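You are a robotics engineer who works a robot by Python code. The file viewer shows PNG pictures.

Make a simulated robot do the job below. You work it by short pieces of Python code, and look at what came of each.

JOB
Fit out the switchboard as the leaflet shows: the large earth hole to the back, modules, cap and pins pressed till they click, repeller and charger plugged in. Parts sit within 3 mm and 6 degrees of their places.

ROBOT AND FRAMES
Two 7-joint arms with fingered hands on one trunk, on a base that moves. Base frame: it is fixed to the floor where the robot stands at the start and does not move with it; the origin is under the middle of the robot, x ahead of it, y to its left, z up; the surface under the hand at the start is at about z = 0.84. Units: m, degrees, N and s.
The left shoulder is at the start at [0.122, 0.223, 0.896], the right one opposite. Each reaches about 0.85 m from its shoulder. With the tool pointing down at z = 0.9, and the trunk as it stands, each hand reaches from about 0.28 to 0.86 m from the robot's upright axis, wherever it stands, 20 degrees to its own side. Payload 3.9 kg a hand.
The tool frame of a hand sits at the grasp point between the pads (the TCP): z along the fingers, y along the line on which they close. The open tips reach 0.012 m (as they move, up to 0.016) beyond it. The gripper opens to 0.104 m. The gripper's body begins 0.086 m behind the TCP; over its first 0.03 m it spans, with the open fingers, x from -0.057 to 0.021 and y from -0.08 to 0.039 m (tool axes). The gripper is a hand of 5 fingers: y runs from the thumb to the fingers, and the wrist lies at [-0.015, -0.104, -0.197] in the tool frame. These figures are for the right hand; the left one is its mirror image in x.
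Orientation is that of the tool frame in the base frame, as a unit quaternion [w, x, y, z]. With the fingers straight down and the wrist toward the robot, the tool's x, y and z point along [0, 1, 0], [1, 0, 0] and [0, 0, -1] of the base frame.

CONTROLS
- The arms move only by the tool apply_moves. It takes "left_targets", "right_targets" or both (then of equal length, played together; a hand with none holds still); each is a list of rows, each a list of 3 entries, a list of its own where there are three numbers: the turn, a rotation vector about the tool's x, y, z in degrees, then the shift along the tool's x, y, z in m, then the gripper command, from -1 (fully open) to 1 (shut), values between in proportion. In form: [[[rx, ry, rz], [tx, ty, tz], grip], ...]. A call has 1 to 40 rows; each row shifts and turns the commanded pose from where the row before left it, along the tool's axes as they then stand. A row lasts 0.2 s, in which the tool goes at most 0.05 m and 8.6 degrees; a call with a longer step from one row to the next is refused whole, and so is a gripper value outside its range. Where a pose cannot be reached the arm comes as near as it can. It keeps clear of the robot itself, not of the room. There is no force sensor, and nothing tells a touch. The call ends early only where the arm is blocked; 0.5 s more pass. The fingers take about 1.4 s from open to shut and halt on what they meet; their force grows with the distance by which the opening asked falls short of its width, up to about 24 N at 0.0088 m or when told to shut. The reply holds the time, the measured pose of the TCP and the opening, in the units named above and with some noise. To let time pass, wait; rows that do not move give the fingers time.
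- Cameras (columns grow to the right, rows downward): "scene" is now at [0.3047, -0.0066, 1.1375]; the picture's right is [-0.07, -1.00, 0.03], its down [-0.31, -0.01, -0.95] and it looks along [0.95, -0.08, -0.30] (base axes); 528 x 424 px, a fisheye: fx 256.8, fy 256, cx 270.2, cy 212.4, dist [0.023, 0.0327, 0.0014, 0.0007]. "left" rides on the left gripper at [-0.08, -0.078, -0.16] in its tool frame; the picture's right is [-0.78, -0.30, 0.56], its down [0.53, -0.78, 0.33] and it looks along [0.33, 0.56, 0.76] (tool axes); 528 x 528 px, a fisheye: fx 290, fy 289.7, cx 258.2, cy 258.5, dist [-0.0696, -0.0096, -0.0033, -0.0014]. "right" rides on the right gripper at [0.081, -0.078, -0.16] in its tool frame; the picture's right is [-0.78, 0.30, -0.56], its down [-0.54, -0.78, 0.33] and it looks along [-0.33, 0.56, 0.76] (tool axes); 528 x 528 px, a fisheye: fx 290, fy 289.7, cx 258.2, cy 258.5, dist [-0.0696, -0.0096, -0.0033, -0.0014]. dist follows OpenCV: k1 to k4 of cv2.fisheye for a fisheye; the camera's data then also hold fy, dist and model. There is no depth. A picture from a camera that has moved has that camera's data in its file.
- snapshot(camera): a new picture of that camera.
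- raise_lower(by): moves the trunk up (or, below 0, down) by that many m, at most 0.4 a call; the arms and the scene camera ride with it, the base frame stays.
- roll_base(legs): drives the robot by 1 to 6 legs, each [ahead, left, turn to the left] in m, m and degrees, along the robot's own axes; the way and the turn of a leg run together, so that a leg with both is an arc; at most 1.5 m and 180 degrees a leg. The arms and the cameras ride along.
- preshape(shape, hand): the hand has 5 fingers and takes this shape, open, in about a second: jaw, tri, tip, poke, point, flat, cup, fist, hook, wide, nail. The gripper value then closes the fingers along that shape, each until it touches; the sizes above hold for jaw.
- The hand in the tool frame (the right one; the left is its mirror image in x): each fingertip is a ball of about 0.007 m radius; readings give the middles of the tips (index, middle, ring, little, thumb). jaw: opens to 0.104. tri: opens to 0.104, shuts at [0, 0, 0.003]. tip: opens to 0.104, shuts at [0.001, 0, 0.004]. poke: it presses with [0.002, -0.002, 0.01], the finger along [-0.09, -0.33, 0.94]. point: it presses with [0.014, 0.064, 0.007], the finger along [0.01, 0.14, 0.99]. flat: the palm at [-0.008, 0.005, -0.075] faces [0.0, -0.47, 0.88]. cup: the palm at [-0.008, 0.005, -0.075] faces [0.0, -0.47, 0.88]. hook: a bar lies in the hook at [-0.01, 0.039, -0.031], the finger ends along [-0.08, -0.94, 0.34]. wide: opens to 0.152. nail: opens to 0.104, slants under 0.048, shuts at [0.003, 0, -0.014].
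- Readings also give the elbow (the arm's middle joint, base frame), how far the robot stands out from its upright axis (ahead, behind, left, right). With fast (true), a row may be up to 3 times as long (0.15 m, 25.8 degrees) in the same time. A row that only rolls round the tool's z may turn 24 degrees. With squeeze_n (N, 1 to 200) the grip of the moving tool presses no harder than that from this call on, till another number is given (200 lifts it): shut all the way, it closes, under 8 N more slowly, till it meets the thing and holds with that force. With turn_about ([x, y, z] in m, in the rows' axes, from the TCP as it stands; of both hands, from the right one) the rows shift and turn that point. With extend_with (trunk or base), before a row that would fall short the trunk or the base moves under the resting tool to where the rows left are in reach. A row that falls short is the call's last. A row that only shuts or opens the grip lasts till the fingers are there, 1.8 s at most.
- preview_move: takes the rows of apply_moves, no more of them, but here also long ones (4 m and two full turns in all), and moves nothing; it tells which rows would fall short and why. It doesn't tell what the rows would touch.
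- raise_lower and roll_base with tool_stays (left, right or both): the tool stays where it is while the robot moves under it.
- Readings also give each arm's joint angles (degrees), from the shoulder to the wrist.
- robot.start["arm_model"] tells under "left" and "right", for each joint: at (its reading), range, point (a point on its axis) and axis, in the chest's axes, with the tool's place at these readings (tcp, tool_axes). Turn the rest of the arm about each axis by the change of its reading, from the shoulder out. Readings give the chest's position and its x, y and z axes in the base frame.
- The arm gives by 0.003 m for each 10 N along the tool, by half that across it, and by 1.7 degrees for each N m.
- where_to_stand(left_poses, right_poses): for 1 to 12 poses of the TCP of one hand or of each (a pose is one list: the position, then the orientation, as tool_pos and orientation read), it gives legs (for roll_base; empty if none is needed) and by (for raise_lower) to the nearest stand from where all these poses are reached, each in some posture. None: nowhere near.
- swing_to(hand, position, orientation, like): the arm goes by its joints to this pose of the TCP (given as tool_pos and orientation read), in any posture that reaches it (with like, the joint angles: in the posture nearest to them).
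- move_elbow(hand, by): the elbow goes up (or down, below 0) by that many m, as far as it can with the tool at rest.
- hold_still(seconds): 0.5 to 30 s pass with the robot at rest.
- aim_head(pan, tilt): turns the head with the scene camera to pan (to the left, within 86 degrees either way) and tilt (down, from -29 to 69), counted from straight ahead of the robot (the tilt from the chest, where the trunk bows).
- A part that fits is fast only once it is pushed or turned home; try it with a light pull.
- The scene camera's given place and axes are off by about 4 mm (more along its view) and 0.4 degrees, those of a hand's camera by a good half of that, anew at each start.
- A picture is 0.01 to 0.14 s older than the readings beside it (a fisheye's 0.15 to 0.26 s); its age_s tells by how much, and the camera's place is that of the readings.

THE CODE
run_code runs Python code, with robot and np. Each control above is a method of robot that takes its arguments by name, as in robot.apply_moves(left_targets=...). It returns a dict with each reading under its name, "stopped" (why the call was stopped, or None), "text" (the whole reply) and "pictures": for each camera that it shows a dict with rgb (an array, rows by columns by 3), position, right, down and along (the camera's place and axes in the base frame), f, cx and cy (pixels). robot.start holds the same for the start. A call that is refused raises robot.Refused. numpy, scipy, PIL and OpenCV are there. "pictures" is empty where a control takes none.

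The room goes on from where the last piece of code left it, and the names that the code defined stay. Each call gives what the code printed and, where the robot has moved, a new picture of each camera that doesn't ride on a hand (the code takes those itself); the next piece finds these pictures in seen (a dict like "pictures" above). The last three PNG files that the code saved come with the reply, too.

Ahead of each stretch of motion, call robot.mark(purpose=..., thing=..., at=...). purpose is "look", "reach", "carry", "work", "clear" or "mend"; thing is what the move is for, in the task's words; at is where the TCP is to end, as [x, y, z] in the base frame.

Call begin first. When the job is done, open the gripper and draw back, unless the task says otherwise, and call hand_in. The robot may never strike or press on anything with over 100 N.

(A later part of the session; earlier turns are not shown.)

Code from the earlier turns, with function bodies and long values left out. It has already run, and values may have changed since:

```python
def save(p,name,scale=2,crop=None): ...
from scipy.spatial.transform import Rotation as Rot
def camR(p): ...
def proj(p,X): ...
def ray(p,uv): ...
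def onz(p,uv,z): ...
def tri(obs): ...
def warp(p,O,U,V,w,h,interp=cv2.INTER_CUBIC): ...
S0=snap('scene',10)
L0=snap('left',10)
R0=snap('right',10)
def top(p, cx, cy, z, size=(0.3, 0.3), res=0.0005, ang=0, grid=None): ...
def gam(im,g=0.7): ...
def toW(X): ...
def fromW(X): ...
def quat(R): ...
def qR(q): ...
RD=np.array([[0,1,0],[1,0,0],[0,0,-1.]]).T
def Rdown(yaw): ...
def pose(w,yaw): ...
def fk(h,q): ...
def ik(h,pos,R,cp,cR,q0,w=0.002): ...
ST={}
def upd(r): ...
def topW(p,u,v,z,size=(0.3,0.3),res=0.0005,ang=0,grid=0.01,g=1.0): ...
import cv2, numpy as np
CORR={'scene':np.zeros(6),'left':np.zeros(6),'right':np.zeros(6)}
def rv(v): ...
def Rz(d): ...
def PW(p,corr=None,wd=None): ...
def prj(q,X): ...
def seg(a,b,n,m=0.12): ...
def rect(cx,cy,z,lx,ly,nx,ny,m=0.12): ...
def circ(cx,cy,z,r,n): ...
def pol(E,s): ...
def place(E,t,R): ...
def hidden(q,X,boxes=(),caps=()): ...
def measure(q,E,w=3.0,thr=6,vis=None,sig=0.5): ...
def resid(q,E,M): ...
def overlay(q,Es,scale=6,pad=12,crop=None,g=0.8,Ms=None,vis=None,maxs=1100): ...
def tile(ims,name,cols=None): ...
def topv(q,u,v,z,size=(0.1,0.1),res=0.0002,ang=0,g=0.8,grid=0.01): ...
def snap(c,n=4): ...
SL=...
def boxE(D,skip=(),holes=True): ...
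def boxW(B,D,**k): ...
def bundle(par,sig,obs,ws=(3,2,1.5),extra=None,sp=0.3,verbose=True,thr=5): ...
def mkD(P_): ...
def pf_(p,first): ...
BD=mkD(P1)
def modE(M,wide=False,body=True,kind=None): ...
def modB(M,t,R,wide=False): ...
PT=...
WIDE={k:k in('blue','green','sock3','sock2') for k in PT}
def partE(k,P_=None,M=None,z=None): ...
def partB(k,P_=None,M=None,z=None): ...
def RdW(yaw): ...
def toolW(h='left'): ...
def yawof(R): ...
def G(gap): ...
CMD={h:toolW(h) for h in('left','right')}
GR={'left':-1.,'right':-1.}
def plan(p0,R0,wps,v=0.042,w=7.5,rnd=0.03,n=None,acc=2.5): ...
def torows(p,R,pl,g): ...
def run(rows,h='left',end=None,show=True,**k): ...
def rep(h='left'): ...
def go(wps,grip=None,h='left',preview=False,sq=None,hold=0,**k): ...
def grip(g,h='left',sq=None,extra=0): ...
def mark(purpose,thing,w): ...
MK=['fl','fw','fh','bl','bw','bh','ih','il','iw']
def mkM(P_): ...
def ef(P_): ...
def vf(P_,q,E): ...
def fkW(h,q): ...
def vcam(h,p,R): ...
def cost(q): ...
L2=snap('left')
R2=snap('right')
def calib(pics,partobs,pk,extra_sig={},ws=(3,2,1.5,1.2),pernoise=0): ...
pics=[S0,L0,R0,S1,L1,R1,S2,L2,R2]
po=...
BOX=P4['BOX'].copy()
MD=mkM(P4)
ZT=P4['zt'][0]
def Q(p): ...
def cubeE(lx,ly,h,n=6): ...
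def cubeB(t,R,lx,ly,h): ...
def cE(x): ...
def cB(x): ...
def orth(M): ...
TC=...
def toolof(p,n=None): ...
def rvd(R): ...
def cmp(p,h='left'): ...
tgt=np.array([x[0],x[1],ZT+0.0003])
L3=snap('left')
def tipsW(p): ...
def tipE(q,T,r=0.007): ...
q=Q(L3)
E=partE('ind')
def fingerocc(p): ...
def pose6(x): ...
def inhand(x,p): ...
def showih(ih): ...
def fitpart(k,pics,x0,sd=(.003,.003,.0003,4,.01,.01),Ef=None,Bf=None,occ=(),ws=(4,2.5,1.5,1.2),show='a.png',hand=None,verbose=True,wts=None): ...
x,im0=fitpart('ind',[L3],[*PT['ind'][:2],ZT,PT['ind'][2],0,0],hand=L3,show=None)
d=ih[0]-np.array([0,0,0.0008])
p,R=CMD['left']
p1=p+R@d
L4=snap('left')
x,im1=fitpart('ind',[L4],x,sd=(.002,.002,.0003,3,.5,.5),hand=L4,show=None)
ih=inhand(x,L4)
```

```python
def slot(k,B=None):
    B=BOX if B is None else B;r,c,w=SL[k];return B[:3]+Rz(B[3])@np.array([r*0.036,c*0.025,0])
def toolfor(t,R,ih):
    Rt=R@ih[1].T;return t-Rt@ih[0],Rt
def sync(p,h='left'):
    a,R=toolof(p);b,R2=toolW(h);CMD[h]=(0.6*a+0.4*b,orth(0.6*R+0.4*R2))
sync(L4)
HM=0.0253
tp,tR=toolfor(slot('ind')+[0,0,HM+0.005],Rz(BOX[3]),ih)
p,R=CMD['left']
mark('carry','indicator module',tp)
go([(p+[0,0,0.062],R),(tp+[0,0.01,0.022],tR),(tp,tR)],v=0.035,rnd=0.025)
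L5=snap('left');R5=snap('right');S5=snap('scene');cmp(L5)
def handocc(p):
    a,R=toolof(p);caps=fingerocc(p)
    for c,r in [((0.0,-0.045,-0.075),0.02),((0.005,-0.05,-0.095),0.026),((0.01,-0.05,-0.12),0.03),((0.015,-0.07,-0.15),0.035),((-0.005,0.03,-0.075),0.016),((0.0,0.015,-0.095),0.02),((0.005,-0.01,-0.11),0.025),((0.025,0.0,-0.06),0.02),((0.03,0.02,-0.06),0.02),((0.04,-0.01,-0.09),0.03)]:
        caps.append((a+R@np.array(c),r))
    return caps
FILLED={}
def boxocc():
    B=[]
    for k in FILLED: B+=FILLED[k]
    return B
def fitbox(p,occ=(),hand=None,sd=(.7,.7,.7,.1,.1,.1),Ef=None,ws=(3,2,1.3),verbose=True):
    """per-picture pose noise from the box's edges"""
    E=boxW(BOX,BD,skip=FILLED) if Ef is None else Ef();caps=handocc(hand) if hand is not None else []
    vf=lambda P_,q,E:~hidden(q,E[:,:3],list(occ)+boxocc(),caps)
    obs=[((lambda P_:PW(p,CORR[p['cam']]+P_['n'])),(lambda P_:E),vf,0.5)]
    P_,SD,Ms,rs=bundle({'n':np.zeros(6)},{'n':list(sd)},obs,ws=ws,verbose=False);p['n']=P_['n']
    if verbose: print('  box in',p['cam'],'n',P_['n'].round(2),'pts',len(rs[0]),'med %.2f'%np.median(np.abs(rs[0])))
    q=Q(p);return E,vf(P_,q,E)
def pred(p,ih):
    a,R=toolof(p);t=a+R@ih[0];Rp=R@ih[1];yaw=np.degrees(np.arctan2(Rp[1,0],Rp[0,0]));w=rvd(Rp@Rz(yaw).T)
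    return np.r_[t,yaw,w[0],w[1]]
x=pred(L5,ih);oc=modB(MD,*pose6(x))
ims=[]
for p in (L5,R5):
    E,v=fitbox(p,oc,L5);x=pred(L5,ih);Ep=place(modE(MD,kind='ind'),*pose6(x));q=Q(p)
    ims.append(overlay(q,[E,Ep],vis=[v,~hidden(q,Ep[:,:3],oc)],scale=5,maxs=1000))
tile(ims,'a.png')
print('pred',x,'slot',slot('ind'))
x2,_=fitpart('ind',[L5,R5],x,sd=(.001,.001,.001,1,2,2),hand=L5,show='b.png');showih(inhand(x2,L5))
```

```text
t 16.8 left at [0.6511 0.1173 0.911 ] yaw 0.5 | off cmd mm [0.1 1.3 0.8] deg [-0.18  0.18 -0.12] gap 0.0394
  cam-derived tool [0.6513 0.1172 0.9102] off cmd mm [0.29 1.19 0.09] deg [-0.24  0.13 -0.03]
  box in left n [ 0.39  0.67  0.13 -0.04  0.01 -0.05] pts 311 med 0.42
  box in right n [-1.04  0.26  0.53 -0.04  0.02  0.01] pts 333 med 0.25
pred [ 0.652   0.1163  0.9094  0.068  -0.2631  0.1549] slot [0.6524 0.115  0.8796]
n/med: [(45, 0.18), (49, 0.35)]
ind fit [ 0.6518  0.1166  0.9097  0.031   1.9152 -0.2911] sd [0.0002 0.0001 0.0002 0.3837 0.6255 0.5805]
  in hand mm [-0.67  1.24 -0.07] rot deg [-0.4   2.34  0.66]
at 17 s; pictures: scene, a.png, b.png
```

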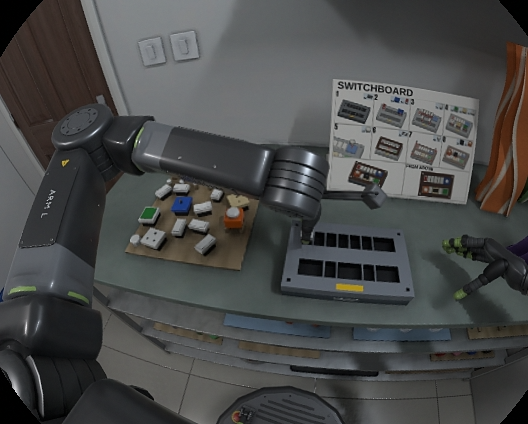

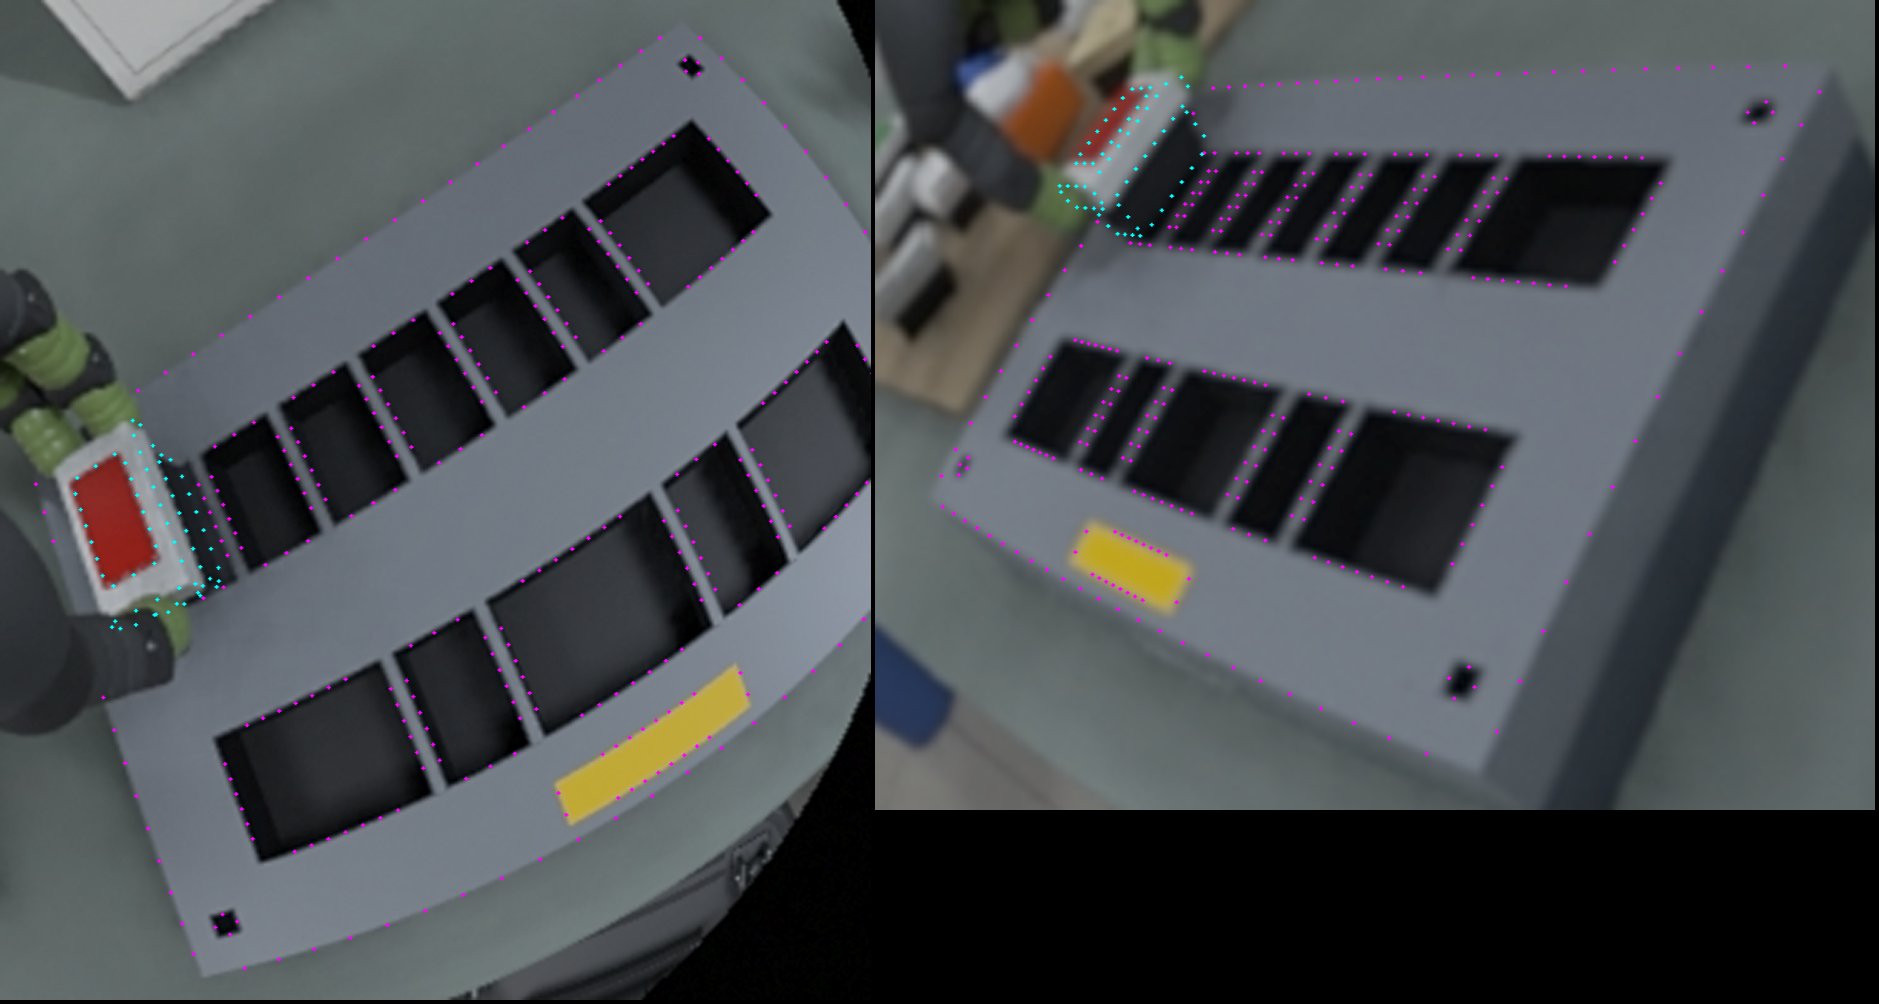

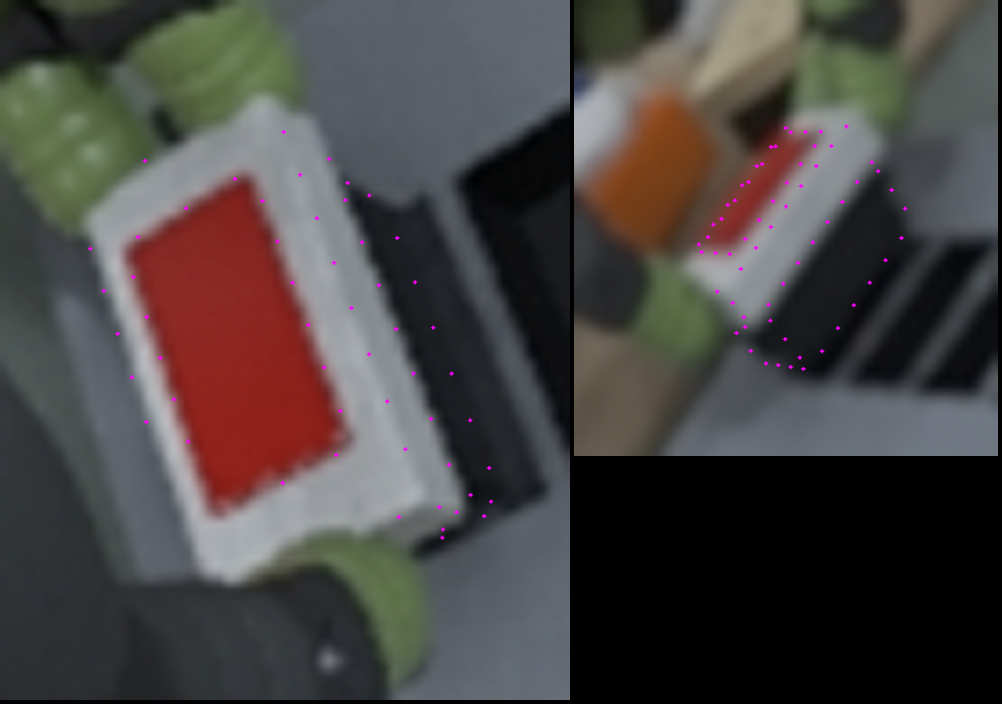

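```python
BOBS=[]  # (picture, skip, occluder boxes, occluder balls)
for p in pics: BOBS.append((p,(),[],[]))
BOBS+=[(L3,(),[],handocc(L3)),(L5,(),oc,handocc(L5)),(R5,(),oc,handocc(L5))]
POBS=[(p,ks,[]) for p,ks in po]+[(L3,['ind'],fingerocc(L3))]
def calib2(ws=(2.5,1.5,1.2),pn=0.6):
    pk=sorted({k for _,ks,_ in POBS for k in ks});pics=[]
    for o in BOBS+POBS:
        if not any(o[0] is p for p in pics): pics.append(o[0])
    idx={id(p):i for i,p in enumerate(pics)}
    par=dict(BOX=BOX,BDv=[BD[k] for k in('wall','sl','hs','lx','lw','ll')],blur=[0.3],MD=[MD[k] for k in MK],zt=[ZT],od=S0['wd'],**{c:CORR[c] for c in CORR},**{k:PT0[k] for k in pk})
    sig=dict(BOX=[.003,.003,.003,1],BDv=1,blur=1,MD=[1,1,2,2,2,2,1,2,2],zt=0.003,scene=(np.zeros(6),[3,3,5,.3,.3,.3]),left=(np.zeros(6),[1.5,1.5,2.5,.2,.2,.2]),right=(np.zeros(6),[1.5,1.5,2.5,.2,.2,.2]),od=(np.zeros(3),[3,3,.3]),**{k:[.003,.003,4] for k in pk})
    for i,p in enumerate(pics): par['n%d'%i]=p.get('n',np.zeros(6));sig['n%d'%i]=(np.zeros(6),np.array([1,1,1,.15,.15,.15])*pn)
    cache={}
    def memo(key,f):
        if key not in cache:
            if len(cache)>3000: cache.clear()
            cache[key]=f()
        return cache[key]
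    def pf(p):
        i=idx[id(p)];return lambda P_:memo(('p',i,P_[p['cam']].tobytes(),P_['n%d'%i].tobytes(),P_['od'].tobytes()),lambda:PW(p,P_[p['cam']]+P_['n%d'%i],P_['od'] if 'wd' in p else None))
    obs=[]
    for p,skip,oc_,caps in BOBS:
        mmpx=np.linalg.norm(PW(p)['position']-BOX[:3])/p['f']*1e3
        def ef(P_,skip=skip,mmpx=mmpx):
            def f():
                D=dict(BD,**dict(zip(('wall','sl','hs','lx','lw','ll'),P_['BDv'])));D['wall']+=P_['blur'][0]*mmpx**2;return boxW(P_['BOX'],D,skip=skip)
            return memo(('b',skip,mmpx,P_['BOX'].tobytes(),P_['BDv'].tobytes(),P_['blur'].tobytes()),f)
        obs.append((pf(p),ef,(lambda P_,q,E,oc_=oc_,caps=caps:~hidden(q,E[:,:3],oc_,caps)),0.4))
    for p,ks,caps in POBS:
        def ef(P_,ks=ks): return memo(('m',tuple(ks),P_['MD'].tobytes(),P_['zt'].tobytes())+tuple(P_[k].tobytes() for k in ks),lambda:np.vstack([partE(k,P_,mkM(P_),P_['zt'][0]) for k in ks]))
        def vf(P_,q,E,ks=ks,caps=caps): return ~hidden(q,E[:,:3],sum([partB(k,P_,mkM(P_),P_['zt'][0]) for k in ks],[])+[(np.array([0.686,0.285,0.875]),np.eye(3),[.022,.021,.022])],caps)
        obs.append((pf(p),ef,vf,0.4))
    P_,SD,Ms,rs=bundle(par,sig,obs,ws=ws)
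    for k in sig: print(k,P_[k],SD[k] if k[0]!='n' else '')
    return P_,obs,pics
PT0={k:list(v) for k,v in PT.items()}
P5,obs,pics5=calib2()
tile([overlay(o[0](P5),o[1](P5),vis=[o[2](P5,o[0](P5),o[1](P5))],scale=6,maxs=1400) for o in [obs[10]]],'a.png')
```

```text
n/med: [(362, 0.11), (190, 0.09), (354, 0.24), (343, 0.12), (234, 0.07), (348, 0.17), (356, 0.12), (296, 0.1), (353, 0.29), (201, 0.1), (311, 0.21), (334, 0.32), (427, 0.2), (396, 0.2), (404, 0.3), (415, 0.2), (263, 0.14), (134, 0.16), (203, 0.19), (67, 0.19)]
BOX [0.617  0.027  0.8793 0.0397] [0.0007 0.0006 0.0007 0.0831]
BDv [  3.2632  36.3146   6.6474 -71.9426  12.2713  50.2488] [0.1086 0.0763 0.2016 0.0973 0.1721 0.3392]
blur [0.3144] [0.0539]
MD [45.0312 23.3852  9.0831 36.0508 19.592  16.2048  1.2607 29.8731 15.5504] [0.1478 0.1386 0.1928 0.3111 0.3245 0.2967 0.247  0.3212 0.241 ]
zt [0.8728] [0.0008]
scene [ 5.0571  0.6396 -1.0715 -0.3174 -0.4683  0.3076] [0.905  0.9375 0.8294 0.0914 0.0925 0.0775]
left [0.9863 1.2029 0.2077 0.2433 0.0604 0.1742] [0.6937 0.6917 0.7851 0.0731 0.0728 0.0743]
right [-0.8334  0.2998 -0.9542  0.0445  0.0372 -0.093 ] [0.7021 0.8133 0.9071 0.0798 0.0835 0.0812]
od [-0.9721 -0.7873  0.0472] [0.5833 0.8466 0.0689]
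blue [0.7243 0.4408 7.0459] [0.0009 0.0007 0.9219]
green [0.676  0.5163 6.2549] [0.0009 0.0008 0.761 ]
ind [  0.6134   0.2693 -16.6235] [0.0007 0.0006 0.3146]
sock2 [  0.758    0.2943 -55.8114] [0.0008 0.0007 0.5967]
sock3 [ 0.6087  0.4646 -8.9881] [0.0008 0.0007 0.4101]
swE [0.6514 0.4128 4.9833] [0.0008 0.0007 0.7315]
swG [  0.6138   0.3292 -26.375 ] [0.0008 0.0006 0.7259]
n0 [-0.1139  0.0106  0.1348 -0.0586 -0.0618  0.0096] 
n1 [ 0.3937  0.1375  0.2821 -0.0123  0.0406  0.0572] 
n2 [-0.075   0.0967 -0.0274 -0.019   0.0078 -0.0239] 
n3 [ 0.2746 -0.2324 -0.1794  0.0602  0.0247  0.0247] 
n4 [-0.2488  0.1884  0.3772 -0.008  -0.0668  0.0302] 
n5 [ 0.3517 -0.4582 -0.2361  0.0862  0.0114  0.0179] 
n6 [ 0.0415  0.2475  0.0291 -0.0301 -0.0051 -0.0067] 
n7 [-0.1237 -0.0908 -0.0886  0.0574  0.0187 -0.0506] 
n8 [ 0.0161  0.2944  0.0069 -0.0382 -0.0091 -0.0066] 
n9 [-0.39   -0.3982 -0.7229  0.0473  0.0143 -0.0153] 
n10 [ 0.5265  0.3556  0.1642 -0.0352  0.0055  0.0138] 
n11 [-0.4262  0.1151  0.2016 -0.0201 -0.0026 -0.0061]
at 17 s; pictures: a.png
```

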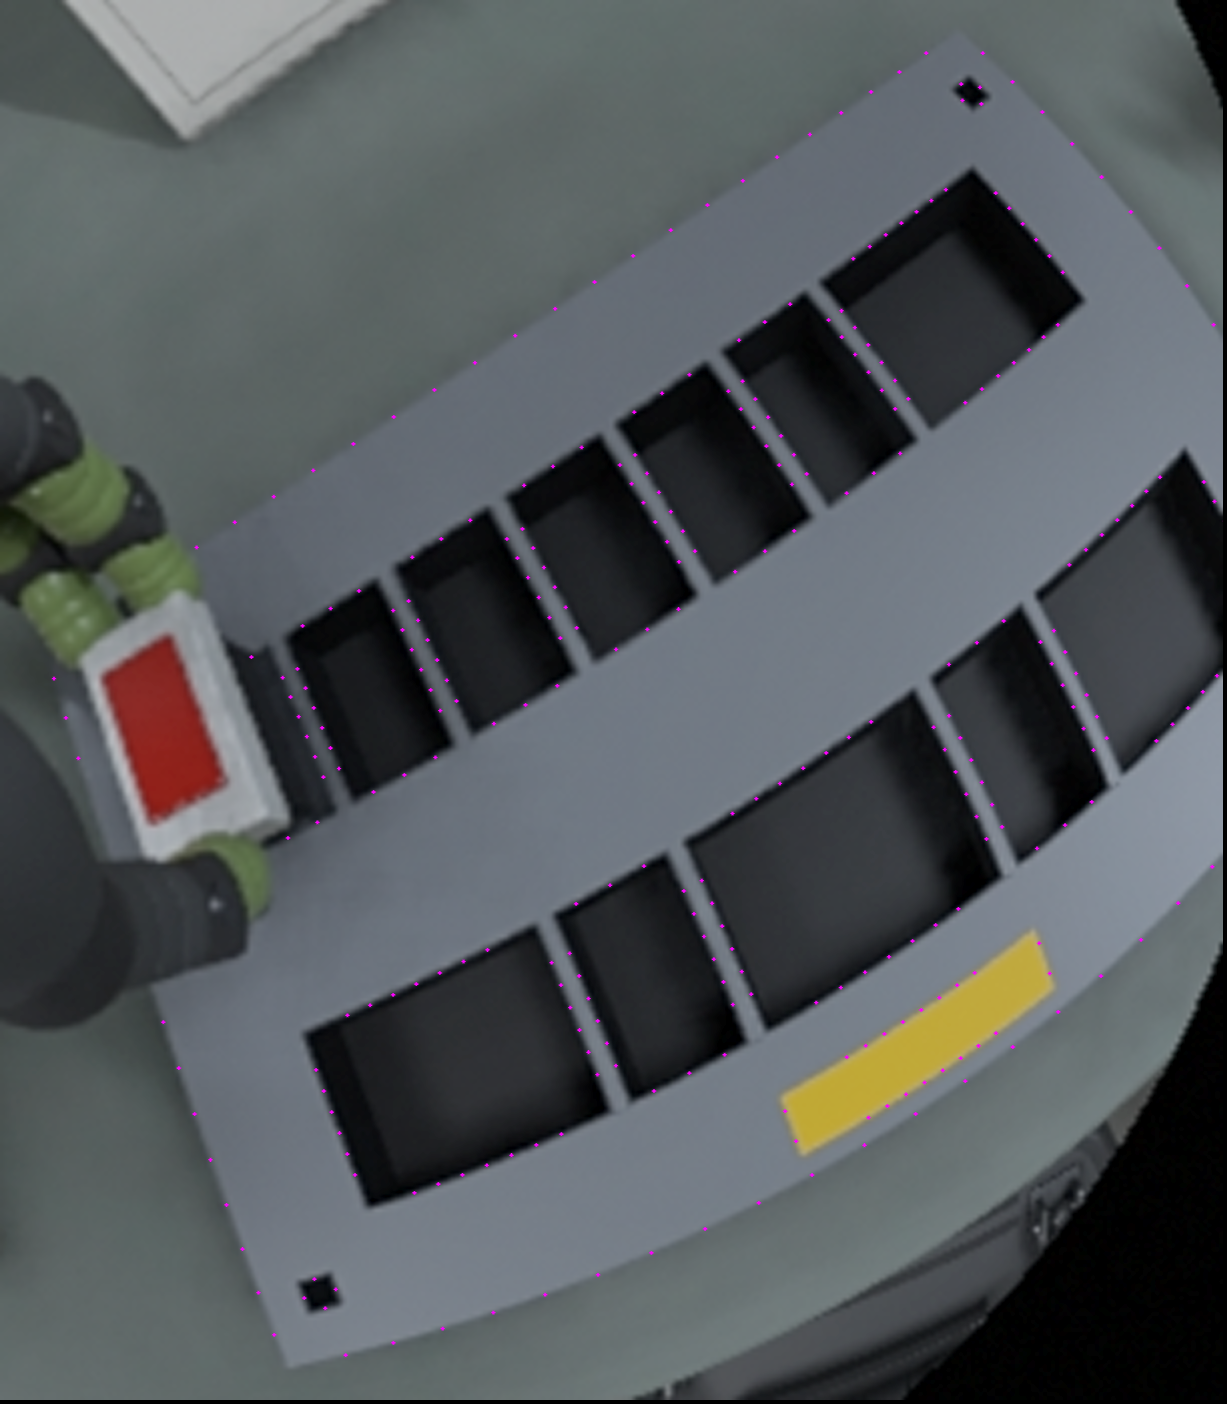

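```python
def adopt(P_,pics):
    global BOX,MD,ZT
    for c in CORR: CORR[c]=P_[c].copy()
    for p in [S0,L0,R0]: p['wd']=P_['od']
    BOX=P_['BOX'].copy();MD=mkM(P_);ZT=P_['zt'][0];BD.update(zip(('wall','sl','hs','lx','lw','ll'),P_['BDv']))
    for k in PT:
        if k in P_: PT[k]=list(P_[k]);PT0[k]=list(P_[k])
    for i,p in enumerate(pics): p['n']=P_['n%d'%i]
adopt(P5,pics5);BD['wall']=3.55
fitbox(L4,hand=L4)
x,_=fitpart('ind',[L4],[0.6155,0.2686,ZT,-17,0,0],sd=(.002,.002,.0002,3,.2,.2),hand=L4,show=None);ih=inhand(x,L4);showih(ih)
def bottom(x,h=0.0253):
    t,R=pose6(x);return t+R@np.array([0,0,-h])
def err(x,k):
    s=slot(k);b=bottom(x);e=b-s;print('  %s bottom off slot mm'%k,np.round(e*1e3,2),'yaw %.2f tilt %.2f %.2f'%(x[3]-BOX[3],x[4],x[5]),'| above home %.2f'%((x[2]-BOX[2])*1e3-MD['fh']));return e
x=pred(L5,ih);e=err(x,'ind')
x2,_=fitpart('ind',[L5,R5],x,sd=(.001,.001,.0003,1,.2,.2),hand=L5,show=None);e2=err(x2,'ind')
e=(e+e2)/2;d=np.array([-e[0],-e[1],0.001-e[2]]);assert np.linalg.norm(d)<0.008
p,R=CMD['left']
go([(p+d,Rz(BOX[3]-x[3])@R)],n=2)
L6=snap('left');R6=snap('right');cmp(L6)
x=pred(L6,ih);oc=modB(MD,*pose6(x));fitbox(L6,oc,L6);fitbox(R6,oc,L6);x=pred(L6,ih);err(x,'ind')
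x2,_=fitpart('ind',[L6,R6],x,sd=(.001,.001,.0003,1,.2,.2),hand=L6,show='a.png');e2=err(x2,'ind')
```

```text
box in left n [-0.64  0.01 -1.11  0.04  0.02 -0.07] pts 201 med 0.12
n/med: [(52, 0.16)]
ind fit [  0.6158   0.2684   0.8729 -16.8345  -0.0222  -0.0338] sd [0.0002 0.0001 0.0002 0.3472 0.1824 0.1914]
  in hand mm [-1.    2.04  1.69] rot deg [0.08 0.2  0.45]
  ind bottom off slot mm [-0.08  1.44  3.42] yaw 0.16 tilt -0.19 0.18 | above home 19.64
n/med: [(45, 0.17), (38, 0.41)]
ind fit [ 0.6528  0.1164  0.9083  0.2648 -0.1713  0.1363] sd [0.0002 0.0001 0.0002 0.3715 0.1911 0.1888]
  ind bottom off slot mm [-0.22  1.72  3.73] yaw 0.23 tilt -0.17 0.14 | above home 19.95
t 17.5 left at [0.6513 0.1151 0.9087] yaw 0.5 | off cmd mm [0.2 0.7 1.1] deg [-0.18  0.18  0.04] gap 0.0394
  cam-derived tool [0.6503 0.1159 0.9087] off cmd mm [-0.91  1.49  1.1 ] deg [-0.19  0.23  0.16]
  box in left n [-0.26  0.01  0.85  0.02 -0.05  0.01] pts 311 med 0.24
  box in right n [-0.74  0.14  0.42 -0.04 -0.    0.  ] pts 339 med 0.32
  ind bottom off slot mm [-0.04  0.91  2.01] yaw 0.18 tilt -0.12 0.20 | above home 18.23
n/med: [(44, 0.13), (49, 0.44)]
ind fit [ 0.6528  0.1159  0.9066  0.2816 -0.1006  0.1762] sd [0.0002 0.0001 0.0002 0.3619 0.1908 0.1878]
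  ind bottom off slot mm [-0.19  1.29  2.08] yaw 0.24 tilt -0.10 0.18 | above home 18.29
at 17 s; pictures: scene, a.png
```

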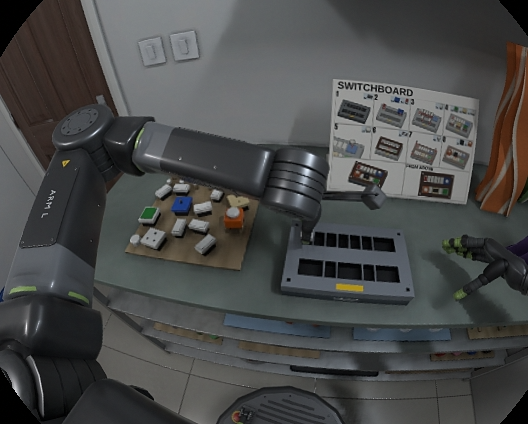

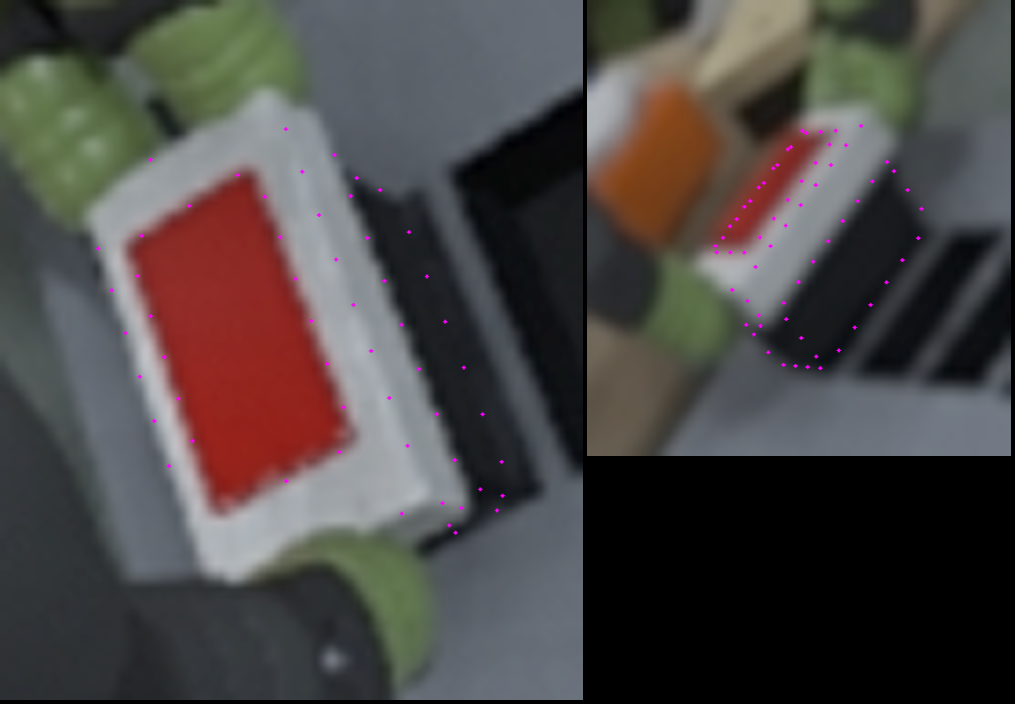

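```python
def check(k,ih,both=True,show=None,sd=(.001,.001,.0003,1,.2,.2),fit=True):
    L=snap('left');Rr=snap('right') if both else None
    x=pred(L,ih);oc=modB(MD,*pose6(x),WIDE[k]);fitbox(L,oc,L)
    if both: fitbox(Rr,oc,L)
    cmp(L);x=pred(L,ih);err(x,k)
    if fit:
        x2,_=fitpart(k,[L,Rr] if both else [L],x,sd=sd,hand=L,show=show,verbose=False,occ=boxocc());err(x2,k)
    else: x2=x
    return L,Rr,x,x2
L7,R7,x,x2=check('ind',ih);print(L7['position'],L6['position'],L7['age_s'])
upd(robot.hold_still(seconds=0.5));rep()
L8,R8,x,x2=check('ind',ih);print(L8['position'],L8['age_s'])
```

```text
box in left n [-0.26  0.02  0.84  0.02 -0.05  0.01] pts 310 med 0.24
  box in right n [-0.72  0.14  0.41 -0.03 -0.    0.  ] pts 338 med 0.31
  cam-derived tool [0.6509 0.1165 0.9083] off cmd mm [-0.26  2.09  0.7 ] deg [-0.16  0.18  0.16]
  ind bottom off slot mm [-0.05  0.91  2.02] yaw 0.18 tilt -0.12 0.20 | above home 18.24
  ind bottom off slot mm [-0.19  1.29  2.08] yaw 0.25 tilt -0.10 0.17 | above home 18.29
[ 0.5627 -0.1191  1.0698] [ 0.5627 -0.1191  1.0698] 0.197
t 18.0 left at [0.6513 0.1151 0.9088] yaw 0.5 | off cmd mm [0.2 0.7 1.2] deg [-0.18  0.18  0.04] gap 0.0394
  box in left n [ 0.71 -0.53  0.64  0.03 -0.01 -0.01] pts 312 med 0.25
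  box in right n [-0.71  0.11  0.43 -0.03  0.   -0.  ] pts 339 med 0.33
  cam-derived tool [0.6508 0.1154 0.9081] off cmd mm [-0.34  0.94  0.53] deg [-0.22  0.18  0.14]
  ind bottom off slot mm [-0.13 -0.27  1.84] yaw 0.16 tilt -0.18 0.20 | above home 18.06
  ind bottom off slot mm [-0.33  0.06  2.  ] yaw 0.24 tilt -0.18 0.18 | above home 18.21
[ 0.5626 -0.1189  1.0699] 0.174
at 18 s; pictures: scene
```

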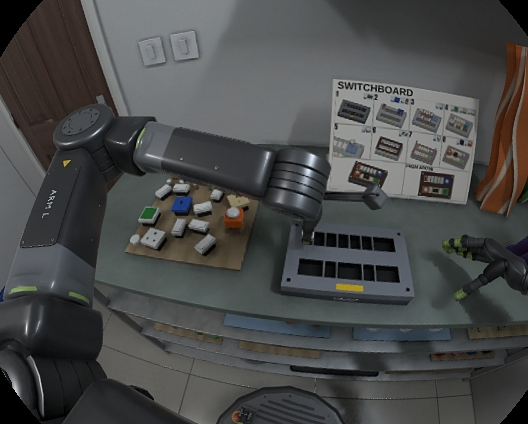

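```python
def settle(): upd(robot.hold_still(seconds=0.5))
def dmove(d,n=2,yaw=0,grip=None,show=False,**k):
    p,R=CMD['left'];d=np.asarray(d,float);assert np.linalg.norm(d)<0.06
    pl=plan(p,R,[(p+d,Rz(yaw)@R)],n=n,acc=1 if n<4 else 2);rows=torows(p,R,pl,GR['left'] if grip is None else grip)
    return run(rows,'left',pl[-1][:2],show=show,**k)
mark('work','indicator module',slot('ind')+[0,0,0.01])
dmove([0.0002,0,-0.007],3);settle();rep()
L9,R9,x,x2=check('ind',ih,show='a.png',sd=(.001,.001,.001,1,1,1))
```

```text
t 19.4 left at [0.6513 0.1146 0.902 ] yaw 0.5 | off cmd mm [-0.1  0.2  1.4] deg [-0.16  0.02  0.04] gap 0.0394
  box in left n [-0.33  0.94  1.15  0.   -0.01  0.07] pts 301 med 0.25
  box in right n [-0.58  0.15  0.15  0.01 -0.01  0.01] pts 321 med 0.34
  cam-derived tool [0.6507 0.1156 0.9019] off cmd mm [-0.64  1.13  1.37] deg [-0.14  0.07  0.16]
  ind bottom off slot mm [-0.17 -0.04 -4.31] yaw 0.19 tilt -0.11 0.09 | above home 11.91
  ind bottom off slot mm [-0.3   0.11 -3.15] yaw -0.18 tilt 0.33 -0.39 | above home 13.07
at 19 s; pictures: scene, a.png
```

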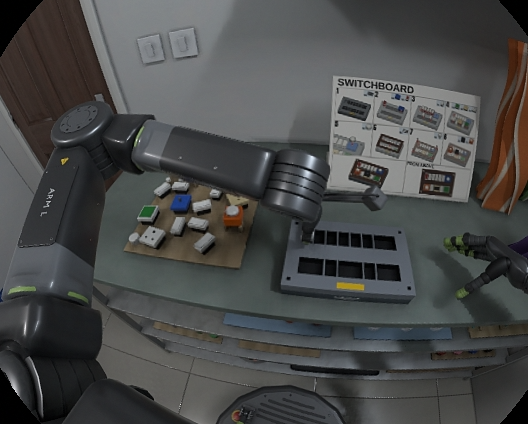

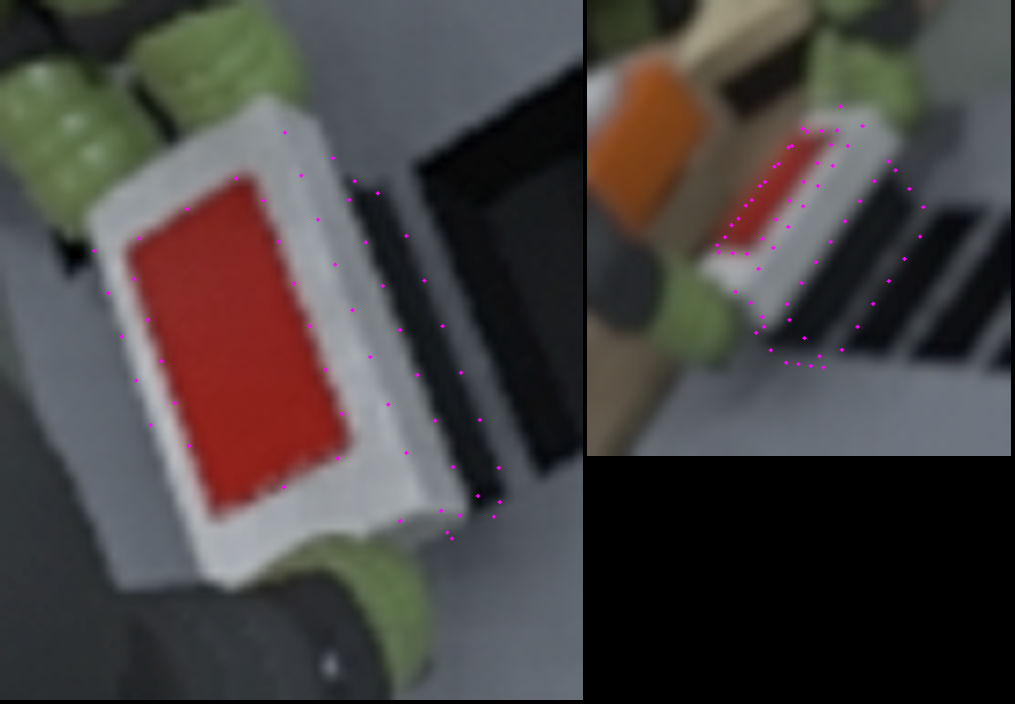

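```python
def solid(): return [(BOX[:3]-[0,0,0.0203],Rz(BOX[3]),np.array([0.082,0.1245,0.02]))]
def check(k,ih,both=True,show=None,sd=(.001,.001,.0003,1,.2,.2),fit=True,v=False):
    L=snap('left');Rr=snap('right') if both else None
    x=pred(L,ih);oc=modB(MD,*pose6(x),WIDE[k]);fitbox(L,oc,L,verbose=v)
    if both: fitbox(Rr,oc,L,verbose=v)
    cmp(L);x=pred(L,ih);err(x,k)
    if fit:
        x2,_=fitpart(k,[L,Rr] if both else [L],x,sd=sd,hand=L,show=show,verbose=False,occ=boxocc()+solid());err(x2,k)
    else: x2=x
    return L,Rr,x,x2
dmove([0,0,-0.013],4);settle();rep()
La,Ra,x,x2=check('ind',ih,show='a.png',sd=(.001,.001,.002,1,1,1))
dmove([0,0,-0.004],2);settle();rep()
Lb,Rb,x,x2=check('ind',ih,show='b.png',sd=(.001,.001,.002,1,1,1));print(ST['left_fingertips'])
```

```text
t 21.2 left at [0.6514 0.1144 0.8949] yaw 0.7 | off cmd mm [0.  0.  7.3] deg [-0.14 -0.14  0.2 ] gap 0.0394
  cam-derived tool [0.6511 0.1147 0.8931] off cmd mm [-0.23  0.32  5.56] deg [-0.19 -0.15  0.33]
  ind bottom off slot mm [  0.34  -0.86 -13.11] yaw 0.35 tilt -0.15 -0.13 | above home 3.11
  ind bottom off slot mm [ -0.43   0.06 -10.62] yaw -0.28 tilt 1.81 0.10 | above home 5.58
t 22.5 left at [0.6508 0.1143 0.8928] yaw 0.7 | off cmd mm [-0.5 -0.1  9.2] deg [-0.18 -0.4   0.2 ] gap 0.0396
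  cam-derived tool [0.6511 0.1145 0.8917] off cmd mm [-0.31  0.06  8.17] deg [-0.35 -0.32  0.21]
  ind bottom off slot mm [  0.34  -1.21 -14.49] yaw 0.23 tilt -0.32 -0.30 | above home 1.72
  ind bottom off slot mm [ -0.52  -0.05 -11.3 ] yaw -0.36 tilt 1.55 -0.00 | above home 4.91
[[-0.0076, 0.0279, 0.0039], [0.0091, 0.0289, 0.0029], [0.0249, -0.0034, -0.066], [0.037, -0.006, -0.0698], [0.0015, -0.0246, 0.0033]]
at 23 s; pictures: scene, a.png, b.png
```

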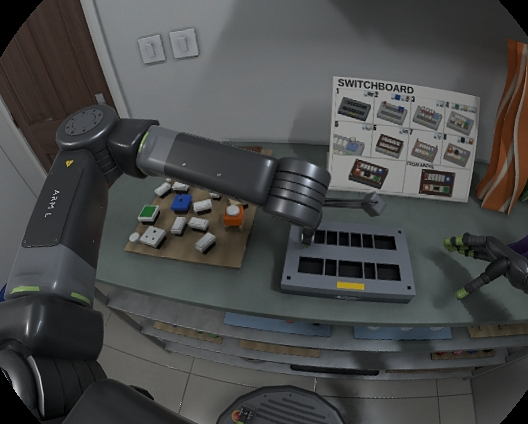

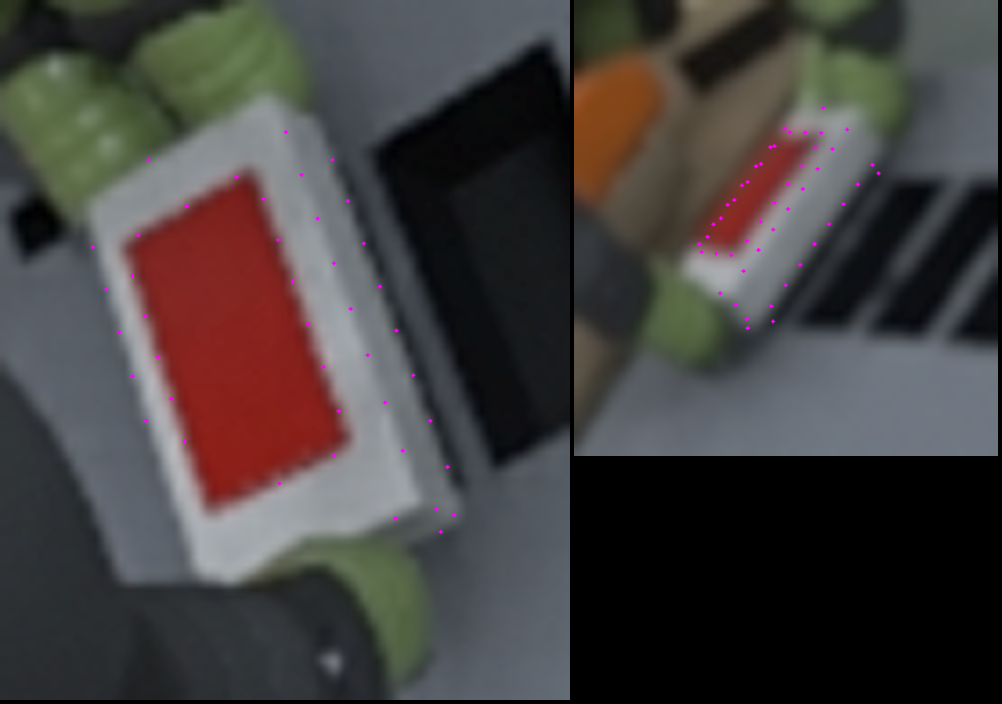

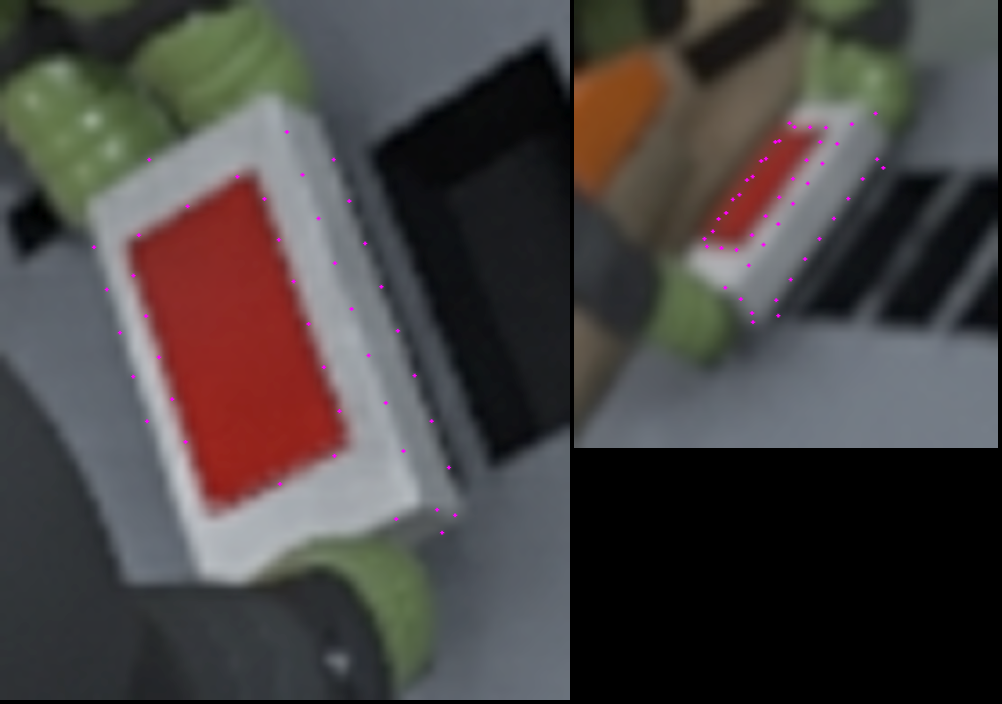

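```python
def seq(steps,h='left',show=True,**k):
    """steps: (absolute pos or None, grip or None, n rows[, R])"""
    p,R=CMD[h];g=GR[h];rows=[]
    for s in steps:
        t,g1,n=s[:3];R1=s[3] if len(s)>3 else R
        if g1 is not None: g=g1
        if t is None: rows+=[[[0,0,0],[0,0,0],float(g)]]*n;continue
        t=np.array(t,float);assert np.linalg.norm(t-p)<0.045*n
        pl=plan(p,R,[(t,R1)],n=n,acc=1 if n<4 else 2);rows+=torows(p,R,pl,g);p,R=t,R1
    return run(rows,h,(p,R),show=show,**k)
p,R=CMD['left'];c=slot('ind')
at=lambda z:np.array([c[0]+0.0003,c[1]+0.0,z])
mark('work','indicator module',at(0.9005))
seq([([p[0],p[1],0.891],None,1),(None,G(0.053),1),(at(0.908),None,2),(None,G(0.008),1),(at(0.896),None,4)]);settle();rep();print(ST['left_fingertips'])
def seat(k,x0=None,show='a.png',up=0.002,sd=(.0005,.0005,.003,1,1,1)):
    L=snap('left');Rr=snap('right');x=np.r_[slot(k)+[0,0,MD['fh']*1e-3+up],BOX[3],0,0] if x0 is None else x0
    oc=modB(MD,*pose6(x),WIDE[k]);fitbox(L,oc,L,verbose=False);fitbox(Rr,oc,L,verbose=False);cmp(L)
    x2,_=fitpart(k,[L,Rr],x,sd=sd,hand=L,show=show,verbose=False,occ=boxocc()+solid());err(x2,k)
    return L,Rr,x2
Lc,Rc,x=seat('ind')
```

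```text
t 26.8 left at [0.6526 0.1145 0.9039] yaw 0.6 | off cmd mm [-0.6 -0.1  7.9] deg [-0.34 -0.42  0.13] gap 0.0088
t 27.3 left at [0.6526 0.1146 0.9042] yaw 0.6 | off cmd mm [-0.6  0.   8.2] deg [-0.34 -0.42  0.13] gap 0.0061
[[-0.0087, 0.0103, 0.0038], [0.008, 0.0112, 0.0037], [0.0251, -0.0065, -0.0559], [0.0363, -0.008, -0.0619], [0.0003, -0.0094, 0.0029]]
  cam-derived tool [0.6526 0.1148 0.9044] off cmd mm [-0.58  0.25  8.44] deg [-0.43 -0.27  0.17]
  ind bottom off slot mm [  0.14   0.42 -15.85] yaw 0.35 tilt 1.23 -0.81 | above home 0.36
at 27 s; pictures: scene, a.png
```

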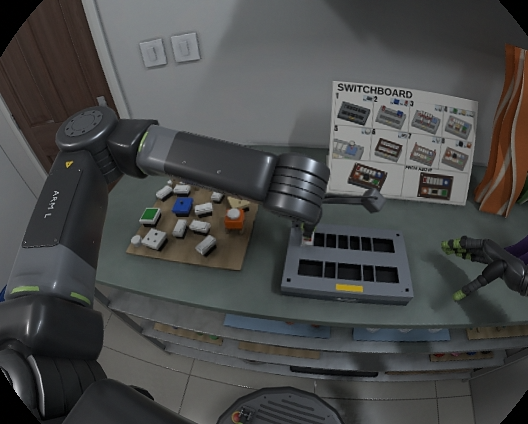

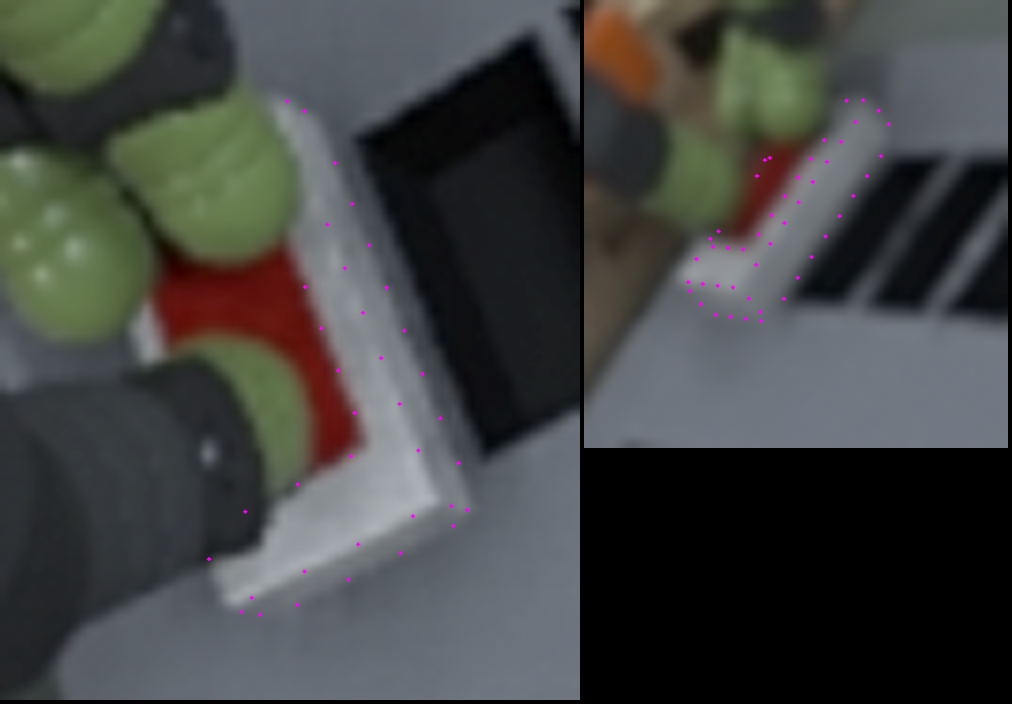

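```python
ims=[]
for L,Rr in [(L8,R8),(La,Ra),(Lc,Rc)]:
    T=tipsW(L)[[0,1,4]];print(T)
    for p in (L,Rr):
        q=Q(p);ims.append(overlay(q,[tipE(q,T)],scale=16,maxs=620,pad=10))
tile(ims[0::2]+ims[1::2],'a.png',3)
```

```text
[[0.6775 0.1079 0.9046]
 [0.6798 0.1252 0.9052]
 [0.6245 0.1149 0.9051]]
[[0.6798 0.1055 0.8895]
 [0.6802 0.123  0.8896]
 [0.6265 0.1159 0.8897]]
[[0.6631 0.1062 0.9008]
 [0.6638 0.1229 0.9007]
 [0.6432 0.115  0.9015]]
at 27 s; pictures: a.png
```

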